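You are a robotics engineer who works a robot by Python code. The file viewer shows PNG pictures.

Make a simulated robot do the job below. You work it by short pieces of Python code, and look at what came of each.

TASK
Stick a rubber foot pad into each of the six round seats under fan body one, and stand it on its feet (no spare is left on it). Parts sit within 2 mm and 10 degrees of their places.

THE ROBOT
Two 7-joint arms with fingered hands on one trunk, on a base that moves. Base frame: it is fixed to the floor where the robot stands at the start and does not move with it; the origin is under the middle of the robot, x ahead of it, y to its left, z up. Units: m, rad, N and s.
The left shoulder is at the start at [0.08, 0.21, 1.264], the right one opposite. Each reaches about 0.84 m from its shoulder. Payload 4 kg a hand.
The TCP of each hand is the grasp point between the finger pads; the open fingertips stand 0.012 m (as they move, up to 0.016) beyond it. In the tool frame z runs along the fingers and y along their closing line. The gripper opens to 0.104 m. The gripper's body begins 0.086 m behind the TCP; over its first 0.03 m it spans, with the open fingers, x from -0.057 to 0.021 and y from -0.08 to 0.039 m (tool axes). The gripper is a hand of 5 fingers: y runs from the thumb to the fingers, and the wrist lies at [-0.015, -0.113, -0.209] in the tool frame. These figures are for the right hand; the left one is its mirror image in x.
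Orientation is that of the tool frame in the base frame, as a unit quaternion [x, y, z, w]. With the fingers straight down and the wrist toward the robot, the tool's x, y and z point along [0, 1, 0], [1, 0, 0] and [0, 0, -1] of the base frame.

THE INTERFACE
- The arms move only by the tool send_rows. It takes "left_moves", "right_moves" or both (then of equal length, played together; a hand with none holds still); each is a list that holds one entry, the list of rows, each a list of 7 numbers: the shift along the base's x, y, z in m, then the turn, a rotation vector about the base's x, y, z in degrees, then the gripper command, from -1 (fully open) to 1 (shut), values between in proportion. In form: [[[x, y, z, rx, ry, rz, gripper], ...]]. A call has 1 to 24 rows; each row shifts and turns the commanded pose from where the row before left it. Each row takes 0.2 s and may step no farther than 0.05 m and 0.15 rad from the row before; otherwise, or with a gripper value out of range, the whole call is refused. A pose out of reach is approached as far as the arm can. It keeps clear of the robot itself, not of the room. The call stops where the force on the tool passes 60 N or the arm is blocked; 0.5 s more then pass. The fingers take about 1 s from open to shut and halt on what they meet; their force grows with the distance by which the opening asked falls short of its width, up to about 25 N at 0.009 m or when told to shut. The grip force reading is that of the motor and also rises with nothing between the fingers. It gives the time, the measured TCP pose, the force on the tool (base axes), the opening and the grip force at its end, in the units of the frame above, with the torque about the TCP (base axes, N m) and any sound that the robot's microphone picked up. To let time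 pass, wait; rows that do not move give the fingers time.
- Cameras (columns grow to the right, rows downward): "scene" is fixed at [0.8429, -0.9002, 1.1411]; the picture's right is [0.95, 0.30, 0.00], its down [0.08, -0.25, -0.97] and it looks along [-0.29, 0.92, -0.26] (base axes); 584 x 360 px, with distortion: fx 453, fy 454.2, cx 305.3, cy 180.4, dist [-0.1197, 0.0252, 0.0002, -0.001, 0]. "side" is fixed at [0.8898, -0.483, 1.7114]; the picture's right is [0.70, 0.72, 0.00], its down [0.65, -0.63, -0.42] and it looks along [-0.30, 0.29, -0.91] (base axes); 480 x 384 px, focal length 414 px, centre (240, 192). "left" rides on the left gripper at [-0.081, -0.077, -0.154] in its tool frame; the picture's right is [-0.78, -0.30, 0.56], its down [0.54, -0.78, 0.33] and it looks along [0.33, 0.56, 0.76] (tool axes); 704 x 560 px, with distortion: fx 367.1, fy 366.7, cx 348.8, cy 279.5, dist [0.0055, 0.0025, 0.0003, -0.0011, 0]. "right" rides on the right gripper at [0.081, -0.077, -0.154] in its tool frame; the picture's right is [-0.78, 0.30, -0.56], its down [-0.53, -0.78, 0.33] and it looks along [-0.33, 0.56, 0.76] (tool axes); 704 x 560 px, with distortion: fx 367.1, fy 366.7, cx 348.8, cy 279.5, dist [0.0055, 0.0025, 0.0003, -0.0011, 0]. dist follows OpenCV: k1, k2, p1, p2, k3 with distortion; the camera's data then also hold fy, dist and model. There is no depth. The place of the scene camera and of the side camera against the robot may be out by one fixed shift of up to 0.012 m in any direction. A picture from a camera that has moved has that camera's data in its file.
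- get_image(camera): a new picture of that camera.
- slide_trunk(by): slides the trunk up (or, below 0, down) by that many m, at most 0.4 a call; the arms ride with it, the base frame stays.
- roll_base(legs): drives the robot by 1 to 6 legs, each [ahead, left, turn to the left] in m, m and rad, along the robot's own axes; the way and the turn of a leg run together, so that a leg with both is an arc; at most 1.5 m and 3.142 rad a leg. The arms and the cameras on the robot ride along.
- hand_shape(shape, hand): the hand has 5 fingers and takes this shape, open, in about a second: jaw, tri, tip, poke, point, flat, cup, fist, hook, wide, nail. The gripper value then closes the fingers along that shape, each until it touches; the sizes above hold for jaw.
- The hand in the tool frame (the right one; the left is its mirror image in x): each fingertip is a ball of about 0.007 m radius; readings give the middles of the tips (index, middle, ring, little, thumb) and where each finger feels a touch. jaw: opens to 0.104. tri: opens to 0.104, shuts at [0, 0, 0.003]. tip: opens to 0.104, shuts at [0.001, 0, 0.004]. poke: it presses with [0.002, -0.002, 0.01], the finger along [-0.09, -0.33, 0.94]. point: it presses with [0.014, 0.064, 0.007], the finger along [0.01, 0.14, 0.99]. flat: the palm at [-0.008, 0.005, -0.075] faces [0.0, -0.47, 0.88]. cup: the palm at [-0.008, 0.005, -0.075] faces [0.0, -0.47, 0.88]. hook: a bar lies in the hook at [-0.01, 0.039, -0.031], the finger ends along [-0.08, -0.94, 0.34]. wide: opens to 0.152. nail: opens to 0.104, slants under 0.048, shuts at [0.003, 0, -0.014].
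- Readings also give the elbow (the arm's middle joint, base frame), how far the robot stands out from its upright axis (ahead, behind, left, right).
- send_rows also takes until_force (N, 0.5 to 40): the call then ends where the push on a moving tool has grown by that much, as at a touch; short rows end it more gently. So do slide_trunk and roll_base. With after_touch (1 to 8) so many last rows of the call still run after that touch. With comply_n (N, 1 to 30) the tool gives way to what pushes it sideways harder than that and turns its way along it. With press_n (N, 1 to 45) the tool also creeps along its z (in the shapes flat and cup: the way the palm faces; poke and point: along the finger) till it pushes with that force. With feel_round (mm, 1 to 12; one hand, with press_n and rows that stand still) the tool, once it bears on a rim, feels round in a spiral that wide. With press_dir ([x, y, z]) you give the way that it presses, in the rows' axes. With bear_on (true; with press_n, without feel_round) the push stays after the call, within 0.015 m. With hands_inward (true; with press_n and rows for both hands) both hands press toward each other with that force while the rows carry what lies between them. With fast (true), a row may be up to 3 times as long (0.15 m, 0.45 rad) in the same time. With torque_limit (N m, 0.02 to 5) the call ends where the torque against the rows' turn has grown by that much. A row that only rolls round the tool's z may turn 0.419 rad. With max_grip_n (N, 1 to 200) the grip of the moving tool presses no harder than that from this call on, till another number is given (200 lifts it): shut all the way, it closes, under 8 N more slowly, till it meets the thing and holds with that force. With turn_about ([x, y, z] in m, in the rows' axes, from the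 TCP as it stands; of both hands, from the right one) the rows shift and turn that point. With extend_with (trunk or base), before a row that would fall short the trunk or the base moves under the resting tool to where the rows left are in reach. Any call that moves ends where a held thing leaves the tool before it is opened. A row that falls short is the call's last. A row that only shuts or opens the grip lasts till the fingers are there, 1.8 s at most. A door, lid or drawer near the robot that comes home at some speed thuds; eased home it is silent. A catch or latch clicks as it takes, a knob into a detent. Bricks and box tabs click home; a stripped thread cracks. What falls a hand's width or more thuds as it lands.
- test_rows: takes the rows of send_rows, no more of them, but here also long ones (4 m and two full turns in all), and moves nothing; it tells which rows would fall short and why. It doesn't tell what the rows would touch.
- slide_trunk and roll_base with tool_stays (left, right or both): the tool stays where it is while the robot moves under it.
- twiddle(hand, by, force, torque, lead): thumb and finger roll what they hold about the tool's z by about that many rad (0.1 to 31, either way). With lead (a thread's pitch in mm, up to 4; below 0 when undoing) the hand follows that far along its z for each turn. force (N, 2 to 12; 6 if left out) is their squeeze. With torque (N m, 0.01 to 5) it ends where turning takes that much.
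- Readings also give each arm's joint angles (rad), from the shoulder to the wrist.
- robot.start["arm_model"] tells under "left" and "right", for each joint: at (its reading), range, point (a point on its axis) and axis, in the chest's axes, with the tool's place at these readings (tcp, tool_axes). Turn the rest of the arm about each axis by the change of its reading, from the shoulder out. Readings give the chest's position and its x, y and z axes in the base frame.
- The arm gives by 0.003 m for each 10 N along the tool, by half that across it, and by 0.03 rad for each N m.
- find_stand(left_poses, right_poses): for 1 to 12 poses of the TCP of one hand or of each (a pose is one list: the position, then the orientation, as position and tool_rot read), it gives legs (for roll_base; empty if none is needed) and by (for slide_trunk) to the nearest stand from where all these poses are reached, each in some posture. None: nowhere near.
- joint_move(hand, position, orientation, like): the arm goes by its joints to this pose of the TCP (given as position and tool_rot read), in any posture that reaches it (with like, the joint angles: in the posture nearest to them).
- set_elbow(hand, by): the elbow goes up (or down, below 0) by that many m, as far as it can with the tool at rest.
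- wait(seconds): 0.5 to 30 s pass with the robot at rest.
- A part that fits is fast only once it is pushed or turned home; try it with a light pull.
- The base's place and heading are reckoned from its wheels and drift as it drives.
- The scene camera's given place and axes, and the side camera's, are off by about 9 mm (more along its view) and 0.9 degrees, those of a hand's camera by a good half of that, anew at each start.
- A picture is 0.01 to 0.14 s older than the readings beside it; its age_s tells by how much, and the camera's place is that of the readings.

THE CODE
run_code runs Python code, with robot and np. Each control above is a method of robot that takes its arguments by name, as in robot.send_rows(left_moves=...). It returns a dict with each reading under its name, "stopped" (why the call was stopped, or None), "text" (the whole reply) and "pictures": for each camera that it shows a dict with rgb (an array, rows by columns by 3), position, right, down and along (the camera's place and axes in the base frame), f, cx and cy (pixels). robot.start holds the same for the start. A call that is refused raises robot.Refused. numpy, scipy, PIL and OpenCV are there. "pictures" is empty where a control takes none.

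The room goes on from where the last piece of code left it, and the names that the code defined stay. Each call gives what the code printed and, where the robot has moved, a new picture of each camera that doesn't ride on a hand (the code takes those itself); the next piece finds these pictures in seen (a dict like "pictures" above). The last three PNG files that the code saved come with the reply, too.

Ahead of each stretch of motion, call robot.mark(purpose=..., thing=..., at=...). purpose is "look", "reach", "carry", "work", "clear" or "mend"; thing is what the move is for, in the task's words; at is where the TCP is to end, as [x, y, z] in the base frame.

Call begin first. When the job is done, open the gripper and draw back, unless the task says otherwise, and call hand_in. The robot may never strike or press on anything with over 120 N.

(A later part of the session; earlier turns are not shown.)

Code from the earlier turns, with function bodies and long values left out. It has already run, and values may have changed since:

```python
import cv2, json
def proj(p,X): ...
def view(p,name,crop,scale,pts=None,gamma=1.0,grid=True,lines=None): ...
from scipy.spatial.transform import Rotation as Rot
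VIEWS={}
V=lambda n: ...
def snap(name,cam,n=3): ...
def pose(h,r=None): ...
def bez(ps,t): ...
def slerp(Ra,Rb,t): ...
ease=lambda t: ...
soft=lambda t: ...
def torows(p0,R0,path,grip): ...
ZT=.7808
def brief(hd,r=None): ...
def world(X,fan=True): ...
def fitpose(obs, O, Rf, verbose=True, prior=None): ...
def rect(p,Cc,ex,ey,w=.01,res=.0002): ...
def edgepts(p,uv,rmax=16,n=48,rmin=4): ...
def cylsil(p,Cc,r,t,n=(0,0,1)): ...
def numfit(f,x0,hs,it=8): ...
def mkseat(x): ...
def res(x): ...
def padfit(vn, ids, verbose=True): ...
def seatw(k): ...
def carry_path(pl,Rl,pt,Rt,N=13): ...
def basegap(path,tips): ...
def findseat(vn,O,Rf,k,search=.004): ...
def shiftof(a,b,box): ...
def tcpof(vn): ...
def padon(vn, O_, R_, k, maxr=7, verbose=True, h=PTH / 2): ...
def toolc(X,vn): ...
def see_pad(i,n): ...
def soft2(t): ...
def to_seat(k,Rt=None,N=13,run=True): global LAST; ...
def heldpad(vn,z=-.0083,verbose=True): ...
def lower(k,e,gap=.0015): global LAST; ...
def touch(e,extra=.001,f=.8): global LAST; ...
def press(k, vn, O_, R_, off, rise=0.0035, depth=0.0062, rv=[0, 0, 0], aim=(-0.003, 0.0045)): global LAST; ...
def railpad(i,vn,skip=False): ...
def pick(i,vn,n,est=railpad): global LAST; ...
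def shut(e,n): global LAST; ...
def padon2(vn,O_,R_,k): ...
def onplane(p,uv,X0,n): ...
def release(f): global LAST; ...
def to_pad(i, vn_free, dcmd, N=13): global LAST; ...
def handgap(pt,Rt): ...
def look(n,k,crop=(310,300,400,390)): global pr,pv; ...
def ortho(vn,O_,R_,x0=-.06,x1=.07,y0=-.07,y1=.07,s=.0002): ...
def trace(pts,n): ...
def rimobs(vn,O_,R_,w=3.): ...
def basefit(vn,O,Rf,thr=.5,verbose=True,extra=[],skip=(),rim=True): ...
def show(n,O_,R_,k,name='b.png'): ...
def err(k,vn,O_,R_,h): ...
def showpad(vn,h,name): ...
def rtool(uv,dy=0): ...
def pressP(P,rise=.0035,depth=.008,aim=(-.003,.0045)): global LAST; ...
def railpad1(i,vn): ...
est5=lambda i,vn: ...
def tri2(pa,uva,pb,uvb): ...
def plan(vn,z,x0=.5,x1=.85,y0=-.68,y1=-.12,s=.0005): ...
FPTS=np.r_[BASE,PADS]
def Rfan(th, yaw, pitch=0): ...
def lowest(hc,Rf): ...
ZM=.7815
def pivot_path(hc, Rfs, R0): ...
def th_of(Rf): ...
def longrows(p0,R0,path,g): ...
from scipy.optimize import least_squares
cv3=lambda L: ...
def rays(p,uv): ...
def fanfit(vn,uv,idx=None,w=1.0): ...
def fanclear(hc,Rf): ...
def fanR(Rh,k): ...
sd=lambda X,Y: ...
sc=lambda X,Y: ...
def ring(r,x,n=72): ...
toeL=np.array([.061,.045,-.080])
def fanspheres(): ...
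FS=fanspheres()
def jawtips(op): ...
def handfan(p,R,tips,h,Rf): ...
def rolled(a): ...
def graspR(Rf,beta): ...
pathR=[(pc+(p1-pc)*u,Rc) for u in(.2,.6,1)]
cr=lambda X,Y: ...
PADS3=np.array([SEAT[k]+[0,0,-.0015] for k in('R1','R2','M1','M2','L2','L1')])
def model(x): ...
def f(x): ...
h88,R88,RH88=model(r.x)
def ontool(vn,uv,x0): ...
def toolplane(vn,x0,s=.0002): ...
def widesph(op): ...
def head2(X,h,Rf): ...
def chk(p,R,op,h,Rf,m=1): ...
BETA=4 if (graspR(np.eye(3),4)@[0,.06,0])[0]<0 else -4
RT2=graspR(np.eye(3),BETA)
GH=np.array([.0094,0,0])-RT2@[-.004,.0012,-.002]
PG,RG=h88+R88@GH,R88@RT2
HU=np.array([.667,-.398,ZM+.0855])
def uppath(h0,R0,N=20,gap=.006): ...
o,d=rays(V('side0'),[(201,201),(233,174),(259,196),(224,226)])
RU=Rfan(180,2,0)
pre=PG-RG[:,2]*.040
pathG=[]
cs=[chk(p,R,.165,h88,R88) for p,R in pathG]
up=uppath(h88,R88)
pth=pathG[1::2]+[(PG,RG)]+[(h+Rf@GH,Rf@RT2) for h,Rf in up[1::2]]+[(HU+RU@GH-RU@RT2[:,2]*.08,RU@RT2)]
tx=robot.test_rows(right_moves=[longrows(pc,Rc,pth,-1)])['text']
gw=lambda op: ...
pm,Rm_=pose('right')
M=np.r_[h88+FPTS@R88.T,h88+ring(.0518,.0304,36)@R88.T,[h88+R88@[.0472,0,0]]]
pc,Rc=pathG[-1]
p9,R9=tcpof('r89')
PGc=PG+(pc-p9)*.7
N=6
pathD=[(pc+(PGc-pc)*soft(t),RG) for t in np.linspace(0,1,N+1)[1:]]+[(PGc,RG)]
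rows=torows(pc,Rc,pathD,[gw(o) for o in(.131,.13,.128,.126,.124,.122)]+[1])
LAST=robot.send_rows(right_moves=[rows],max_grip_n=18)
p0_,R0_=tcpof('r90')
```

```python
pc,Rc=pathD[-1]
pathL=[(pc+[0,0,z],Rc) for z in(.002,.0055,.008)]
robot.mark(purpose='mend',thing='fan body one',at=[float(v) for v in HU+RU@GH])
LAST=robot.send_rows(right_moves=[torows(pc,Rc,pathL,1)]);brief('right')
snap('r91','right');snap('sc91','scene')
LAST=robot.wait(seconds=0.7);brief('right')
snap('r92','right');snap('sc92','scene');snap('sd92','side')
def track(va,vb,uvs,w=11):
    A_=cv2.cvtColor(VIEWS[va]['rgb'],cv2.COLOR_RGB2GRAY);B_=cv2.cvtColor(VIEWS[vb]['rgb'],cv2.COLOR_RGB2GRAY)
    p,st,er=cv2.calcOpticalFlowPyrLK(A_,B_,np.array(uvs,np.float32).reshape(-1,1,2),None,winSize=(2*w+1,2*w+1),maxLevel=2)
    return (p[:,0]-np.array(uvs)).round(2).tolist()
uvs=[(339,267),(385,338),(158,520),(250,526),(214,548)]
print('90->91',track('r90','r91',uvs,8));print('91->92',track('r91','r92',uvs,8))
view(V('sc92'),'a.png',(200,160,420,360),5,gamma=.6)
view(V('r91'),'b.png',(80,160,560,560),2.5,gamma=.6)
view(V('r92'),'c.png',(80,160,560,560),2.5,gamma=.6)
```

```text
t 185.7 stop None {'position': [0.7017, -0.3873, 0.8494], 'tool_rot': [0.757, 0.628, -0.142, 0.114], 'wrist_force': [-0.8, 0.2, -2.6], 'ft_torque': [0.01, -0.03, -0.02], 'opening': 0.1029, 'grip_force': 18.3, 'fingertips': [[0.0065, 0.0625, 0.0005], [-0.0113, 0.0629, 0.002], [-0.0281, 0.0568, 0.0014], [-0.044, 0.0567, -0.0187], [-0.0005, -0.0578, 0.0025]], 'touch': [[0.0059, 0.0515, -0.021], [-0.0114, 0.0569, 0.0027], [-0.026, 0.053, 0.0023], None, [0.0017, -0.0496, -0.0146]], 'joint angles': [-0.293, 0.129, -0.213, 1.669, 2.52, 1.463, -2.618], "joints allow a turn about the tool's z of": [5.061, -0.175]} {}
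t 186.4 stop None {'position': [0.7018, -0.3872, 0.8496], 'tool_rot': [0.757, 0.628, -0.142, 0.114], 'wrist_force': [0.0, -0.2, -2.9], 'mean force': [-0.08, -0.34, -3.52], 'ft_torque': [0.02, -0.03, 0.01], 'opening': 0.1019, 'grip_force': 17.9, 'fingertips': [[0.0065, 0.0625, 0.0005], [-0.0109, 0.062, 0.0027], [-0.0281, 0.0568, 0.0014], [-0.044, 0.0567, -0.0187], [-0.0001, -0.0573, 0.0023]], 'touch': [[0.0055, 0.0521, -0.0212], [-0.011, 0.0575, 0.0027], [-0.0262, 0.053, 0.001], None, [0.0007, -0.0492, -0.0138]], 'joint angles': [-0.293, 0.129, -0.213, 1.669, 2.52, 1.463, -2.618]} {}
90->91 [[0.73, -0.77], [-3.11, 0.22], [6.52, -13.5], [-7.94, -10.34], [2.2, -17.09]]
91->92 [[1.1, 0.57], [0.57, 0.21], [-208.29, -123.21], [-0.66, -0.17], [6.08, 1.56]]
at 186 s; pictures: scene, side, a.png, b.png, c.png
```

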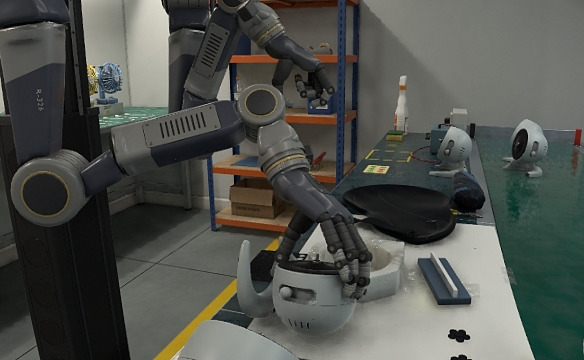

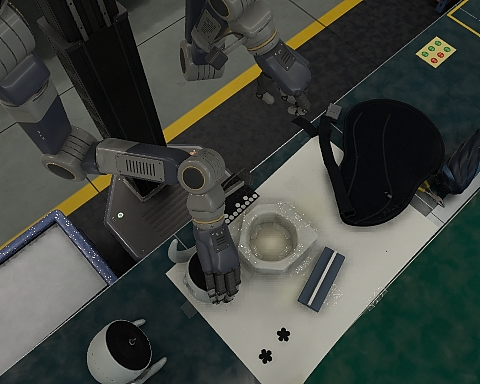

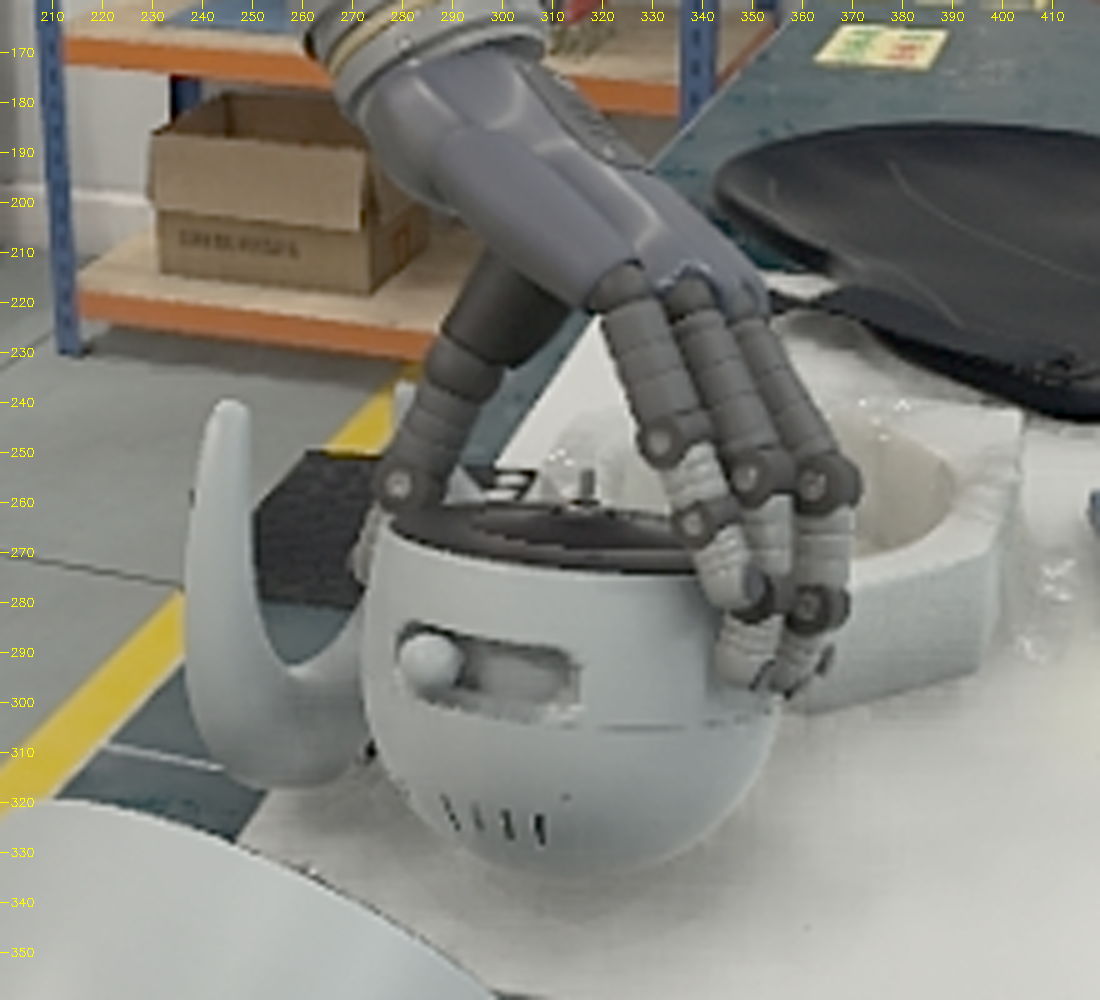

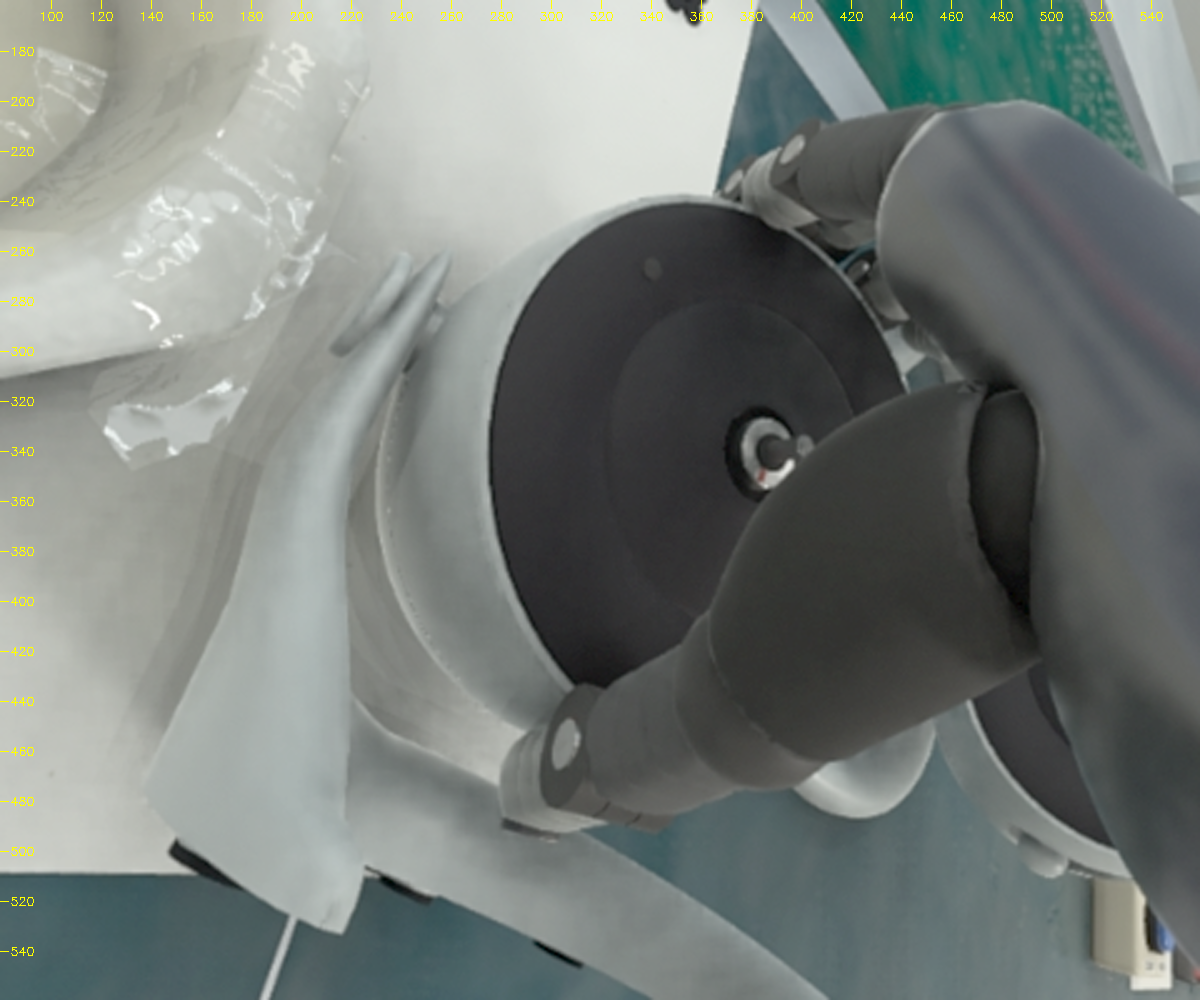

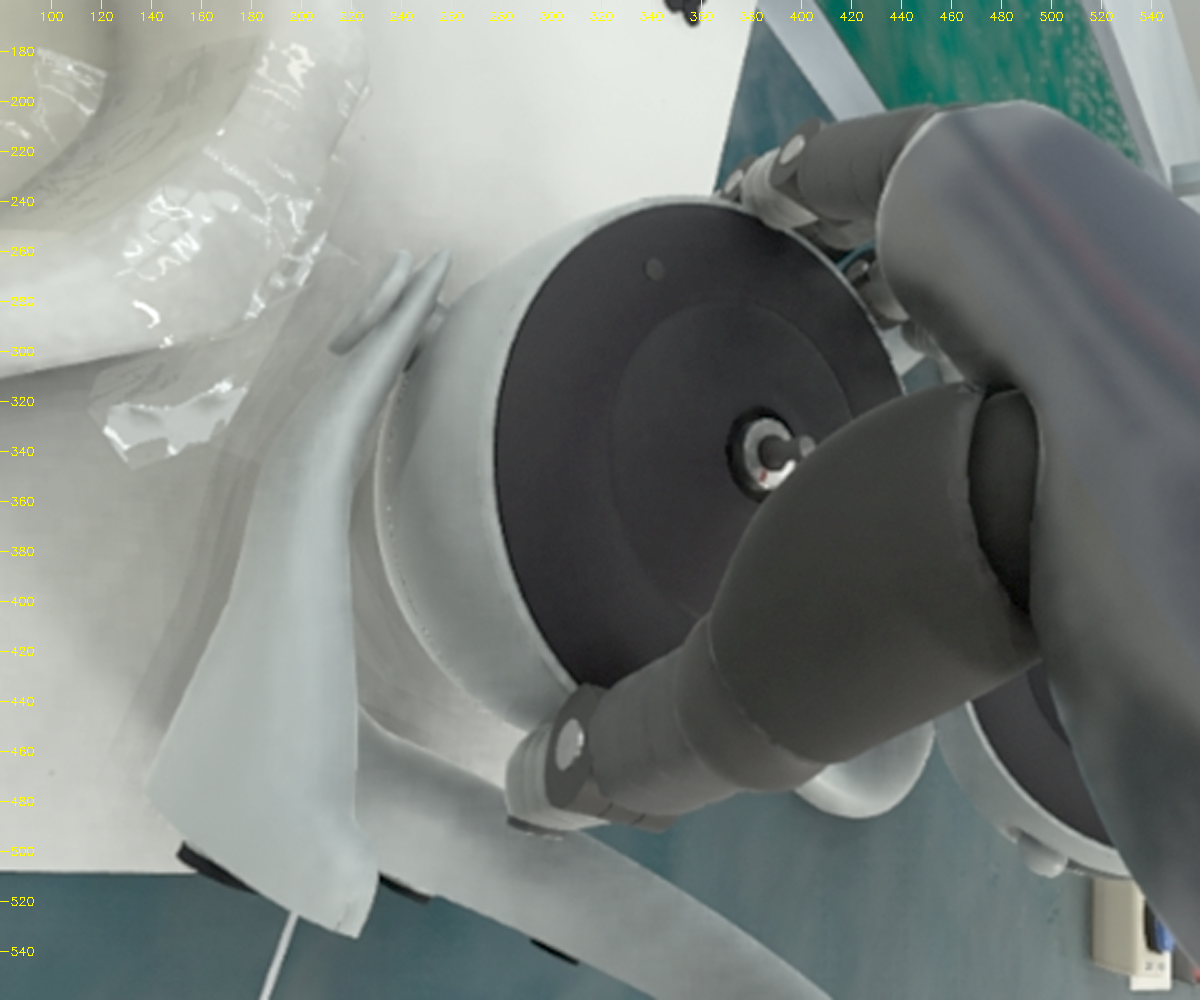

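```python
c25=lambda X,Y:(80+(X+.5)/2.5-.5,160+(Y+.5)/2.5-.5)
s5=lambda X,Y:(200+(X+.5)/5-.5,160+(Y+.5)/5-.5)
rrim=np.array([c25(*q) for q in[(492,450),(519,320),(590,222),(690,197),(800,235),(870,308),(508,570),(560,677)]])
scrim=np.array([s5(*q) for q in[(384,514),(620,577),(480,560),(560,505)]])
p2,R2=tcpof('r92')
def f(x):
    Rq=Rot.from_rotvec(x[3:]).as_matrix()@R88;h=x[:3];out=[]
    for vn,pts in(('r92',rrim),('sc92',scrim)):
        uv=proj(V(vn),h+ring(.0518,.0304,720)@Rq.T);out+=[np.linalg.norm(uv-q,axis=1).min() for q in pts]
    tp=h+Rq@[.0472,0,0]
    out+=list(proj(V('r92'),tp)[0]-c25(808,446))+list(proj(V('sc92'),tp)[0]-s5(587,470))
    out+=list(proj(V('r92'),h+Rq@PADS3[0])[0]-c25(215,864))
    out+=list(proj(V('sc92'),h+Rq@toeL)[0]-s5(231,402))
    return np.array(out)
r=least_squares(f,np.r_[h88,0,0,0],max_nfev=30);h92=r.x[:3];R92=Rot.from_rotvec(r.x[3:]).as_matrix()@R88
print(h92.round(4),np.degrees(r.x[3:]).round(1),r.fun.round(1),'low',(h92+FPTS@R92.T)[:,2].min()-ZM,h92[2]-.0548-ZM)
GH2=R92.T@(p2-h92);RT3=R92.T@R2;print(GH2.round(4),np.degrees(Rot.from_matrix(RT2.T@RT3).as_rotvec()).round(1))
pc,Rc=pathL[-1];offc=pc-p2;print(offc.round(4))
assert np.abs(r.fun).max()<5
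up=uppath(h92,R92,N=17,gap=.005)
pathU=[(h+Rf@GH2+offc,Rf@RT3@R2.T@Rc) for h,Rf in up]
cs=[chk(p-offc,R,.1215,h,Rf) for (p,R),(h,Rf) in zip(pathU,up)]
print({k:min(c[k] for c in cs) for k in('bench','nest','sheet','fan2')},pathU[-1][0].round(4))
assert min(c['bench'][0] for c in cs)>.008
rows=torows(pc,Rc,pathU,1)
robot.mark(purpose='carry',thing='fan body one',at=[float(v) for v in HU+RU@GH2])
LAST=robot.send_rows(right_moves=[rows]);brief('right')
snap('r93','right');snap('sc93','scene');snap('sd93','side')
p3,R3=tcpof('r93');Rq=R3@RT3.T;h=p3-Rq@GH2
M=np.r_[h+FPTS@Rq.T,h+ring(.0518,.0304,36)@Rq.T,[h+Rq@[.0472,0,0]]]
view(V('sc93'),'a.png',(160,180,380,360),5,gamma=.6,pts=M)
view(V('sd93'),'b.png',(120,190,260,325),7,gamma=.6,pts=M)
view(V('r93'),'c.png',(80,160,560,560),2.5,gamma=.6,pts=M)
```

```text
[ 0.705  -0.3943  0.8379] [ 5.4 -1.9 -2.5] [ 1.2  0.7  1.4  1.5  0.7  0.9  0.9  0.1  0.5  0.5  0.3  1.2 -0.4  1.9
 -0.3 -0.3  1.4 -0.7  0.4 -1.7] low 0.002426498479505823 0.0015603276984684777
[ 0.0114 -0.0033 -0.0026] [-0.1 -5.8 -3. ]
[-0.0003 -0.001   0.0028]
{'bench': (0.0192, 92), 'nest': (0.0785, 14), 'sheet': (0.0182, 98), 'fan2': (0.1467, 59)} [ 0.6552 -0.3961  0.8722]
t 190.2 stop None {'position': [0.6542, -0.3953, 0.871], 'tool_rot': [0.516, 0.516, 0.453, 0.511], 'wrist_force': [0.3, 0.0, -3.8], 'ft_torque': [0.02, 0.03, 0.0], 'opening': 0.1005, 'grip_force': 17.9, 'fingertips': [[0.0058, 0.0606, 0.0004], [-0.0109, 0.0595, 0.0029], [-0.0269, 0.0564, 0.0003], [-0.044, 0.0567, -0.0187], [0.0003, -0.0592, 0.0024]], 'touch': [[0.0061, 0.0511, -0.017], [-0.0113, 0.0539, 0.005], [-0.0253, 0.0504, 0.0017], None, [0.001, -0.0499, -0.0127]], 'joint angles': [-0.77, -0.283, 0.173, 1.016, 0.532, 1.499, -0.438], "joints allow a turn about the tool's z of": [6.109, -5.061]}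 {}
at 190 s; pictures: scene, side, a.png, b.png, c.png
```

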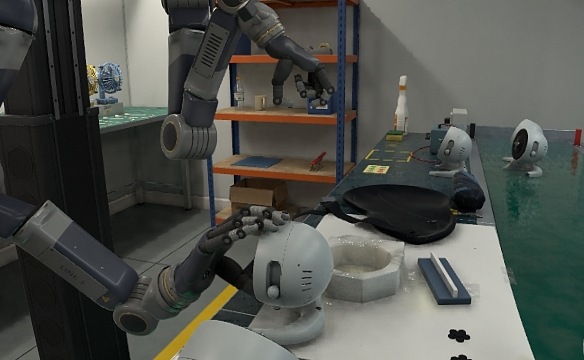

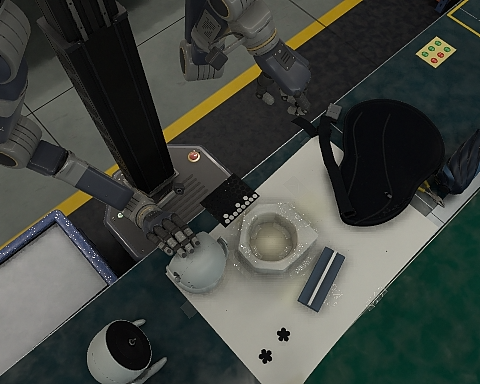

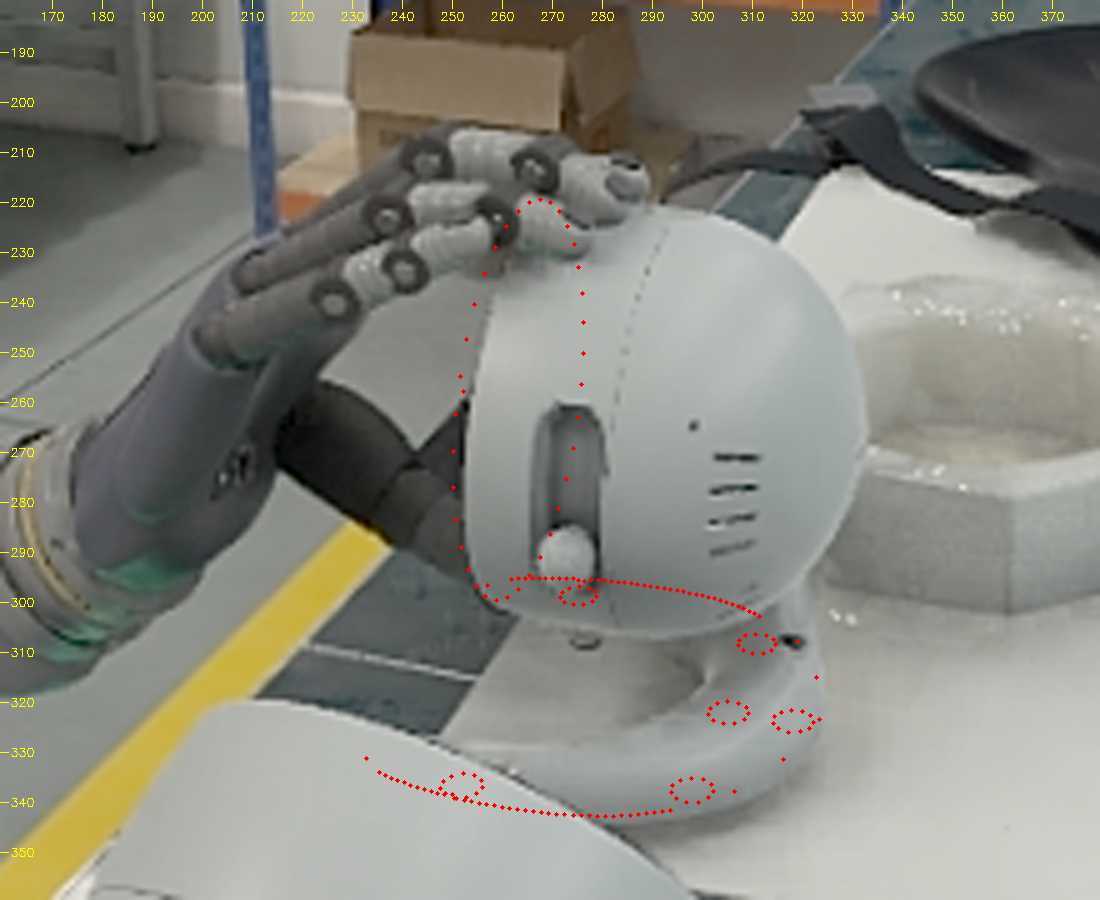

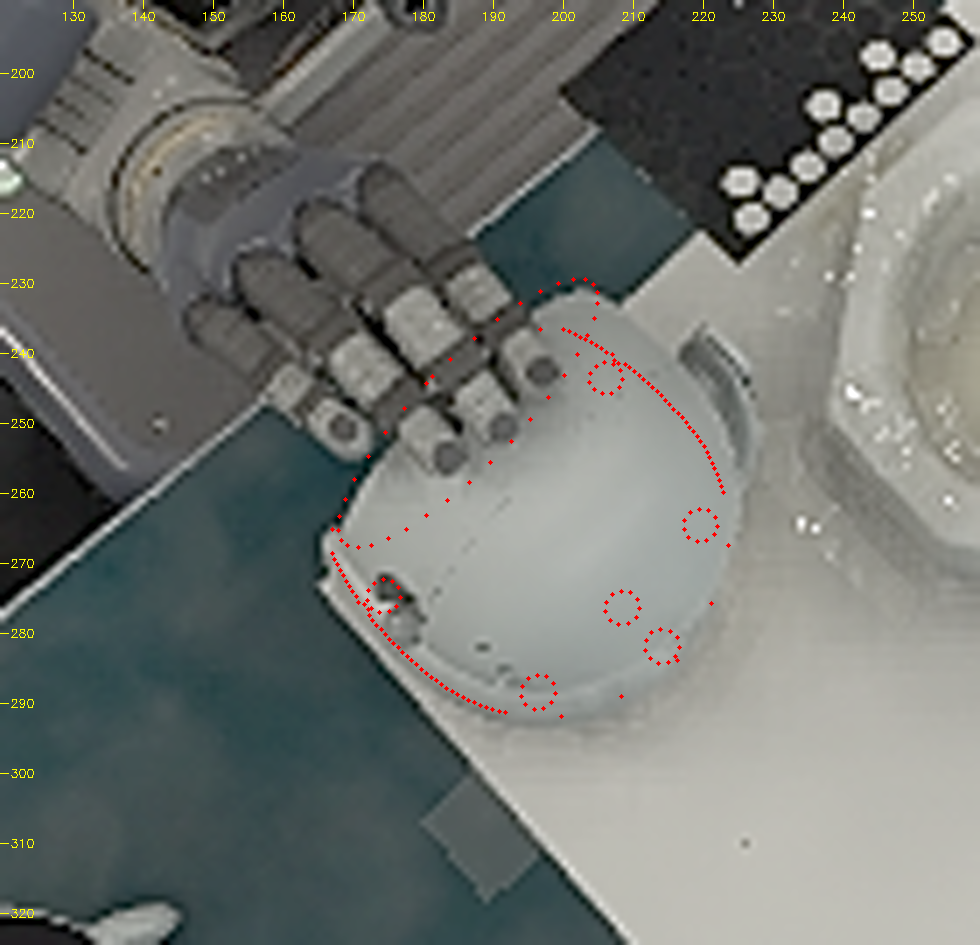

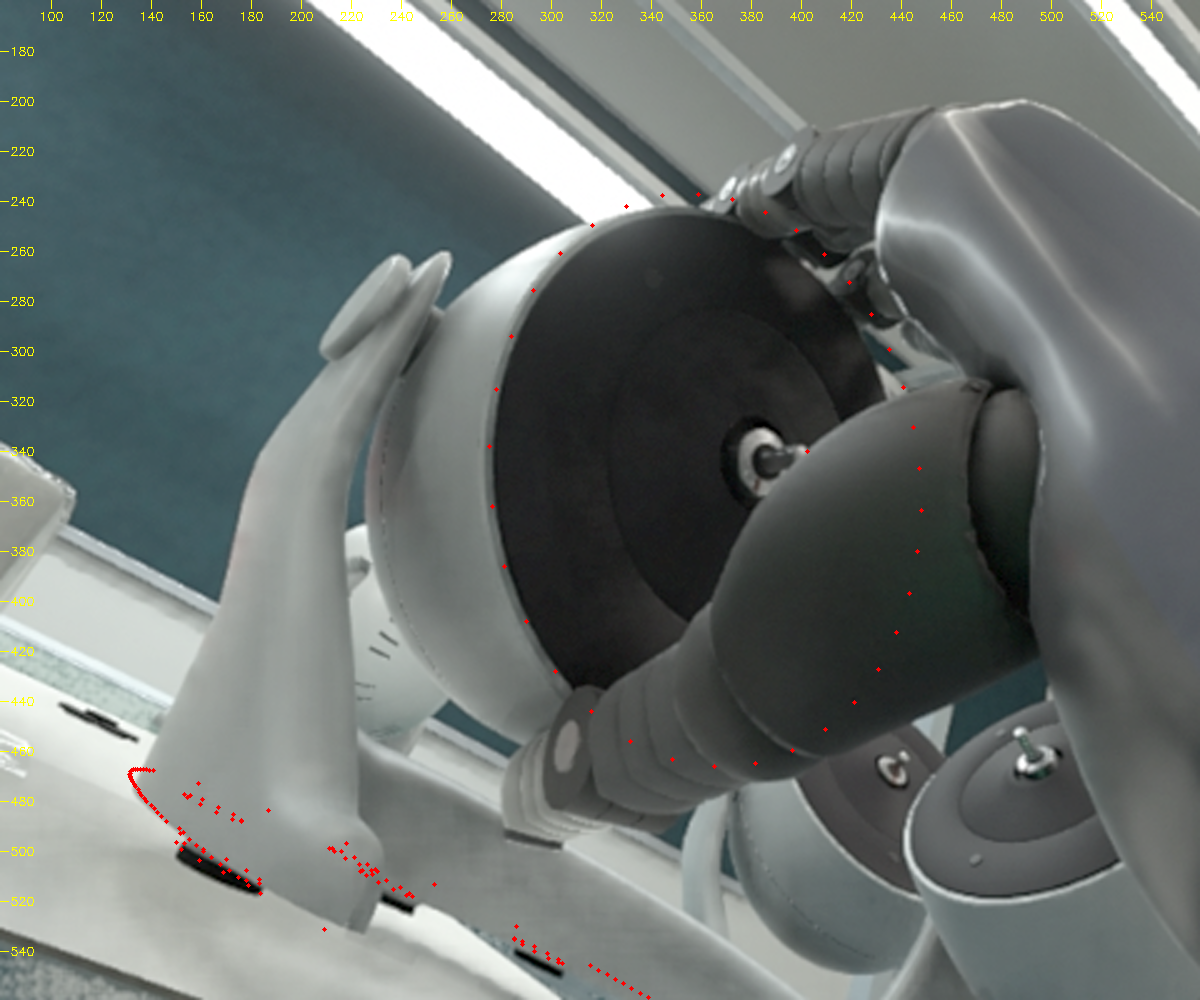

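```python
robot.mark(purpose='carry',thing='fan body one',at=[0.655,-0.396,0.866])
LAST=robot.send_rows(right_moves=[[[0,0,-.0012,0,0,0,1]]*6],until_force=3.5);brief('right')
snap('r94','right');snap('sc94','scene')
p4_,R4_=tcpof('r94');print(p4_.round(4),(p4_-p3).round(4))
view(V('sc94'),'a.png',(160,180,380,360),5,gamma=.6)
view(V('r94'),'c.png',(80,160,560,560),2.5,gamma=.6)
```

```text
t 191.9 stop None {'position': [0.6558, -0.3955, 0.8658], 'tool_rot': [0.516, 0.513, 0.455, 0.513], 'wrist_force': [-0.3, -0.1, -1.1], 'ft_torque': [-0.01, -0.03, -0.03], 'opening': 0.1015, 'grip_force': 18.0, 'fingertips': [[0.0058, 0.0606, 0.0004], [-0.0109, 0.0595, 0.0029], [-0.027, 0.0567, 0.0012], [-0.044, 0.0567, -0.0187], [-0.0008, -0.0577, 0.0022]], 'touch': [[0.0061, 0.0528, -0.0168], [-0.0114, 0.0559, 0.0038], [-0.025, 0.052, 0.0011], None, [-0.0005, -0.0502, -0.0122]], 'joint angles': [-0.77, -0.26, 0.183, 0.967, 0.522, 1.525, -0.417], "joints allow a turn about the tool's z of": [6.109, -5.061]} {}
[ 0.6561 -0.3962  0.8645] [-0.0007 -0.0031 -0.0064]
at 192 s; pictures: scene, side, a.png, c.png
```

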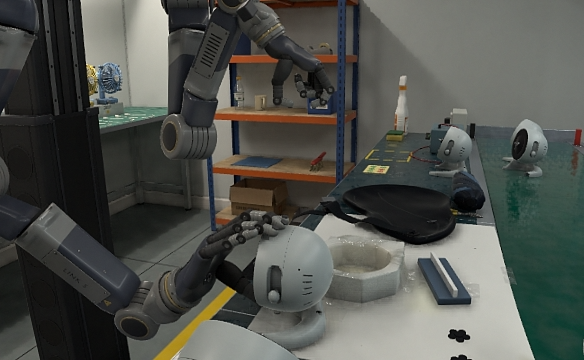

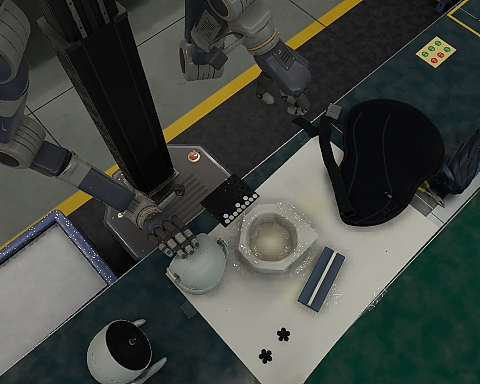

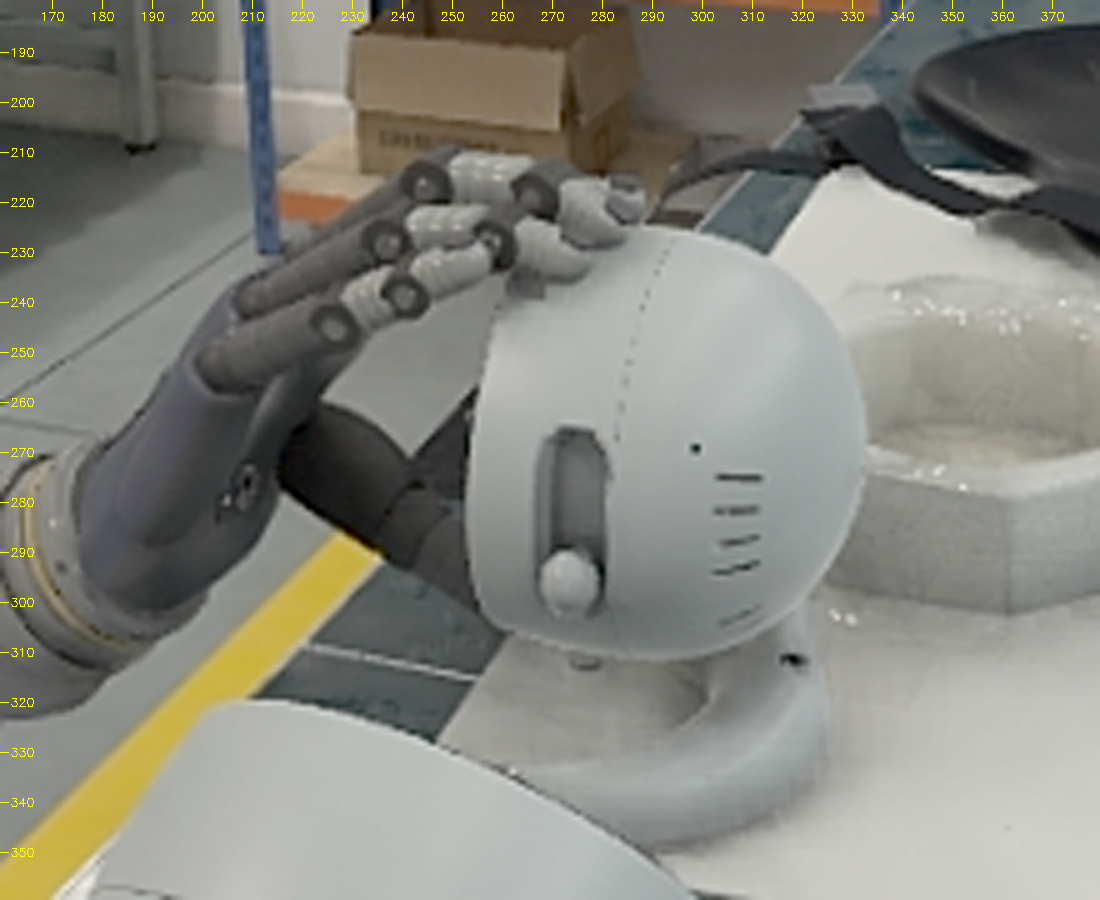

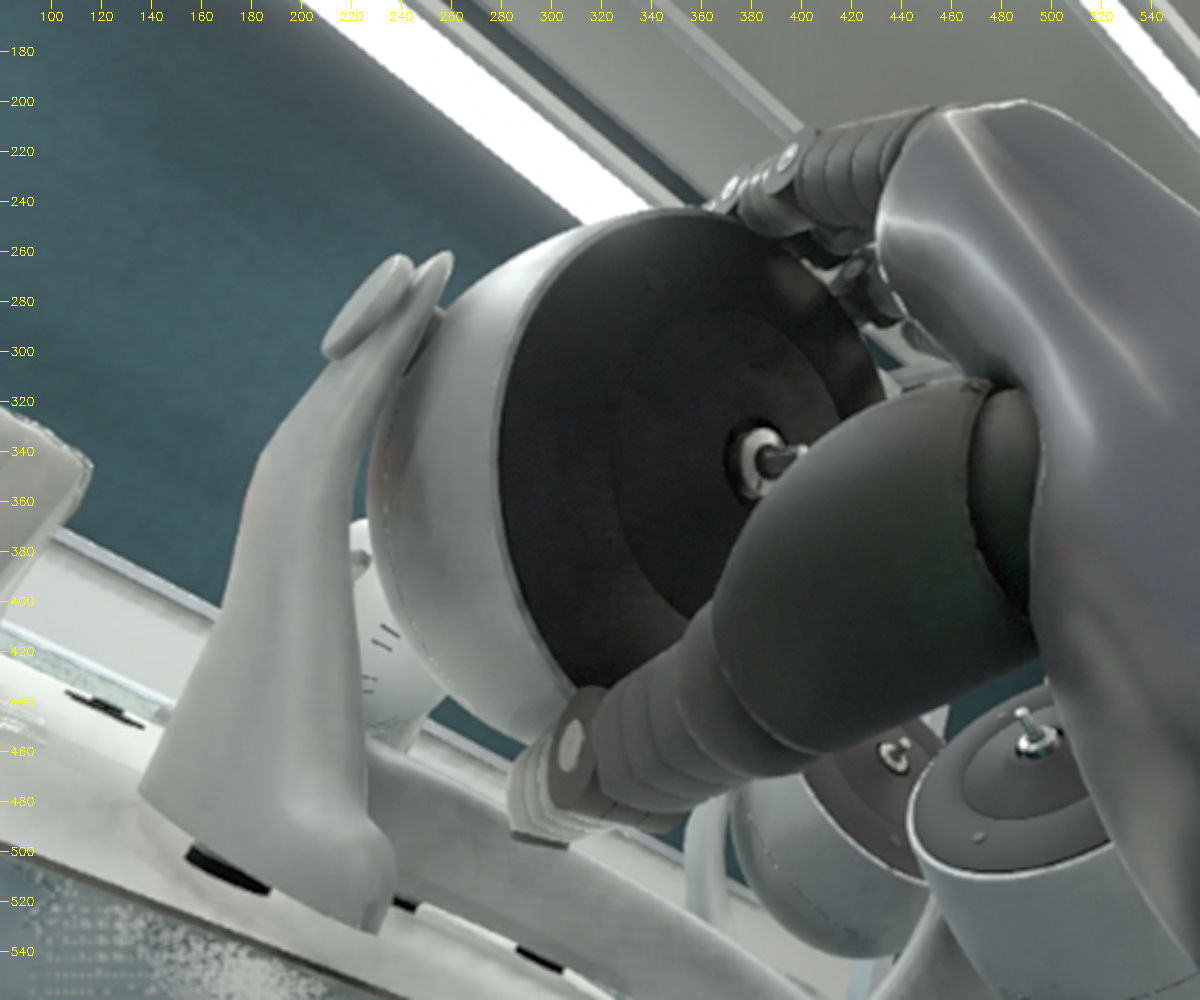

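```python
pc,Rc=pose('right')
pEnd=np.array([0.555,-0.42,0.99]);Rend=Rot.from_euler('y',25,degrees=True).as_matrix()@Rc
path=[(pc+[0,0,-.0005],Rc),(pc+[0,0,0],Rc),(pc+[0,0,.001],Rc)];ops=[.108,.114,.12]
p1=path[-1][0];N=15
for t in np.linspace(0,1,N+1)[1:]:
    u=soft2(t);path.append((bez([p1,p1+[-.075,0,.004],p1+[-.115,-.005,.02],pEnd],u),slerp(Rc,Rend,ease(max(0,(u-.4)/.6)))));ops.append(.12+.012*ease(max(0,(t-.55)/.45)))
hS=np.array([.669,-.398,ZM+.0855]);RS=Rfan(180,3,0)
for (p,R),o in list(zip(path,ops))[2:]:
    c=chk(p,R,o+.015,hS,RS);print(p.round(3),c['head'],c['base'],c['bench'],c['sheet'])
rowsE=torows(pc,Rc,path,[gw(o) for o in ops]);tx=robot.test_rows(right_moves=[rowsE])['text'];print(tx)
cs=[chk(p,R,o+.015,hS,RS) for (p,R),o in list(zip(path,ops))[2:]]
if 'every row is in reach' in tx and min(min(c[k][0] for k in('head','base','bench','sheet')) for c in cs)>.002:
    robot.mark(purpose='clear',thing='fan body one',at=[float(v) for v in pEnd])
    LAST=robot.send_rows(right_moves=[rowsE]);print(LAST['text'])
    snap('r95','right');snap('sc95','scene');snap('sd95','side')
    view(V('sc95'),'a.png',(160,180,380,360),5,gamma=.6)
    view(V('sd95'),'b.png',(120,190,260,325),7,gamma=.6)
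    view(V('r95'),'c.png',(0,0,704,560),1.6,gamma=.6)
```

```text
[ 0.656 -0.396  0.867] (0.0064, 79) (0.0308, 79) (0.0128, 74) (0.0172, 98)
[ 0.651 -0.396  0.867] (0.0069, 79) (0.0314, 74) (0.0131, 74) (0.0208, 98)
[ 0.642 -0.396  0.868] (0.0081, 79) (0.0313, 74) (0.0137, 74) (0.0277, 98)
[ 0.63  -0.396  0.869] (0.015, 79) (0.0327, 76) (0.0149, 74) (0.0372, 98)
[ 0.617 -0.396  0.871] (0.0245, 14) (0.0354, 78) (0.0169, 74) (0.0488, 98)
[ 0.603 -0.397  0.874] (0.0374, 14) (0.04, 79) (0.0202, 74) (0.0616, 98)
[ 0.589 -0.398  0.879] (0.0514, 14) (0.0487, 79) (0.0253, 74) (0.0747, 98)
[ 0.577 -0.399  0.887] (0.0648, 14) (0.0601, 79) (0.0332, 77) (0.0887, 98)
[ 0.567 -0.402  0.896] (0.0751, 14) (0.0696, 79) (0.0441, 79) (0.1034, 79)
[ 0.56  -0.404  0.909] (0.0836, 14) (0.0772, 79) (0.0597, 79) (0.1147, 79)
[ 0.555 -0.407  0.924] (0.0925, 14) (0.0862, 79) (0.0785, 79) (0.1287, 79)
[ 0.553 -0.41   0.94 ] (0.103, 14) (0.0956, 79) (0.0981, 79) (0.1441, 79)
[ 0.552 -0.414  0.956] (0.1152, 14) (0.1046, 79) (0.1165, 79) (0.1595, 79)
[ 0.553 -0.416  0.971] (0.1203, 79) (0.1122, 79) (0.132, 79) (0.173, 79)
[ 0.554 -0.419  0.983] (0.121, 79) (0.1179, 79) (0.1434, 79) (0.1833, 79)
[ 0.555 -0.42   0.99 ] (0.1213, 79) (0.1209, 79) (0.1496, 79) (0.1889, 79)
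every row is in reach
right fingertips at the last pose, as now bent (base frame): [[0.585, -0.411, 1.041], [0.586, -0.428, 1.04], [0.582, -0.444, 1.04], [0.564, -0.459, 1.051], [0.529, -0.425, 0.937]]
clock: 196.4
left_position: [0.6001, -0.0998, 1.0315]
left_tool_rot: [0.605, 0.796, 0.0, 0.0]
left_wrist_force: [-0.3, 0.5, -0.3]
left_ft_torque: [0.0, -0.01, -0.01]
left_opening: 0.0297
left_grip_force: 0.0
left_shape: nail
left_fingertips: [[-0.0019, 0.022, -0.0145], [0.0086, -0.0037, -0.0472], [0.0251, -0.0075, -0.0553], [0.0369, -0.0078, -0.0626], [-0.0019, -0.0225, -0.0144]]
left_joint angles: [-1.082, 0.284, 0.611, 2.409, -0.644, -2.012, 0.258]
left_elbow: [0.3574, -0.0913, 0.9731]
right_position: [0.5541, -0.4208, 0.9885]
right_tool_rot: [0.604, 0.611, 0.332, 0.389]
right_wrist_force: [0.1, -0.2, 0.0]
right_ft_torque: [0.02, -0.02, 0.04]
right_opening: 0.1302
right_grip_force: 0.1
right_shape: wide
right_fingertips: [[0.0055, 0.0723, -0.0054], [-0.0113, 0.0734, -0.0037], [-0.0273, 0.0722, -0.0094], [-0.0427, 0.0678, -0.0281], [0.0003, -0.0732, -0.0062]]
right_joint angles: [-0.702, -1.023, -0.103, 2.061, 0.895, 1.035, -0.897]
right_elbow: [0.1255, -0.6191, 1.1249]
right joints allow a turn about the tool's z of: [2.967, -0.524]
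trunk travel left (down, up): [-0.64, 0.2]
robot x, y, heading: [0.2521, -0.2347, -0.012]
stands out: [0.411, 0.27, 0.296, 0.457]
chest position: [0.2519, -0.2377, 1.2645]
chest axes: [[0.9999, -0.0101, -0.0007], [0.0101, 0.9999, 0.0007], [0.0007, -0.0007, 1.0]]
at 196 s; pictures: scene, side, a.png, b.png, c.png
```

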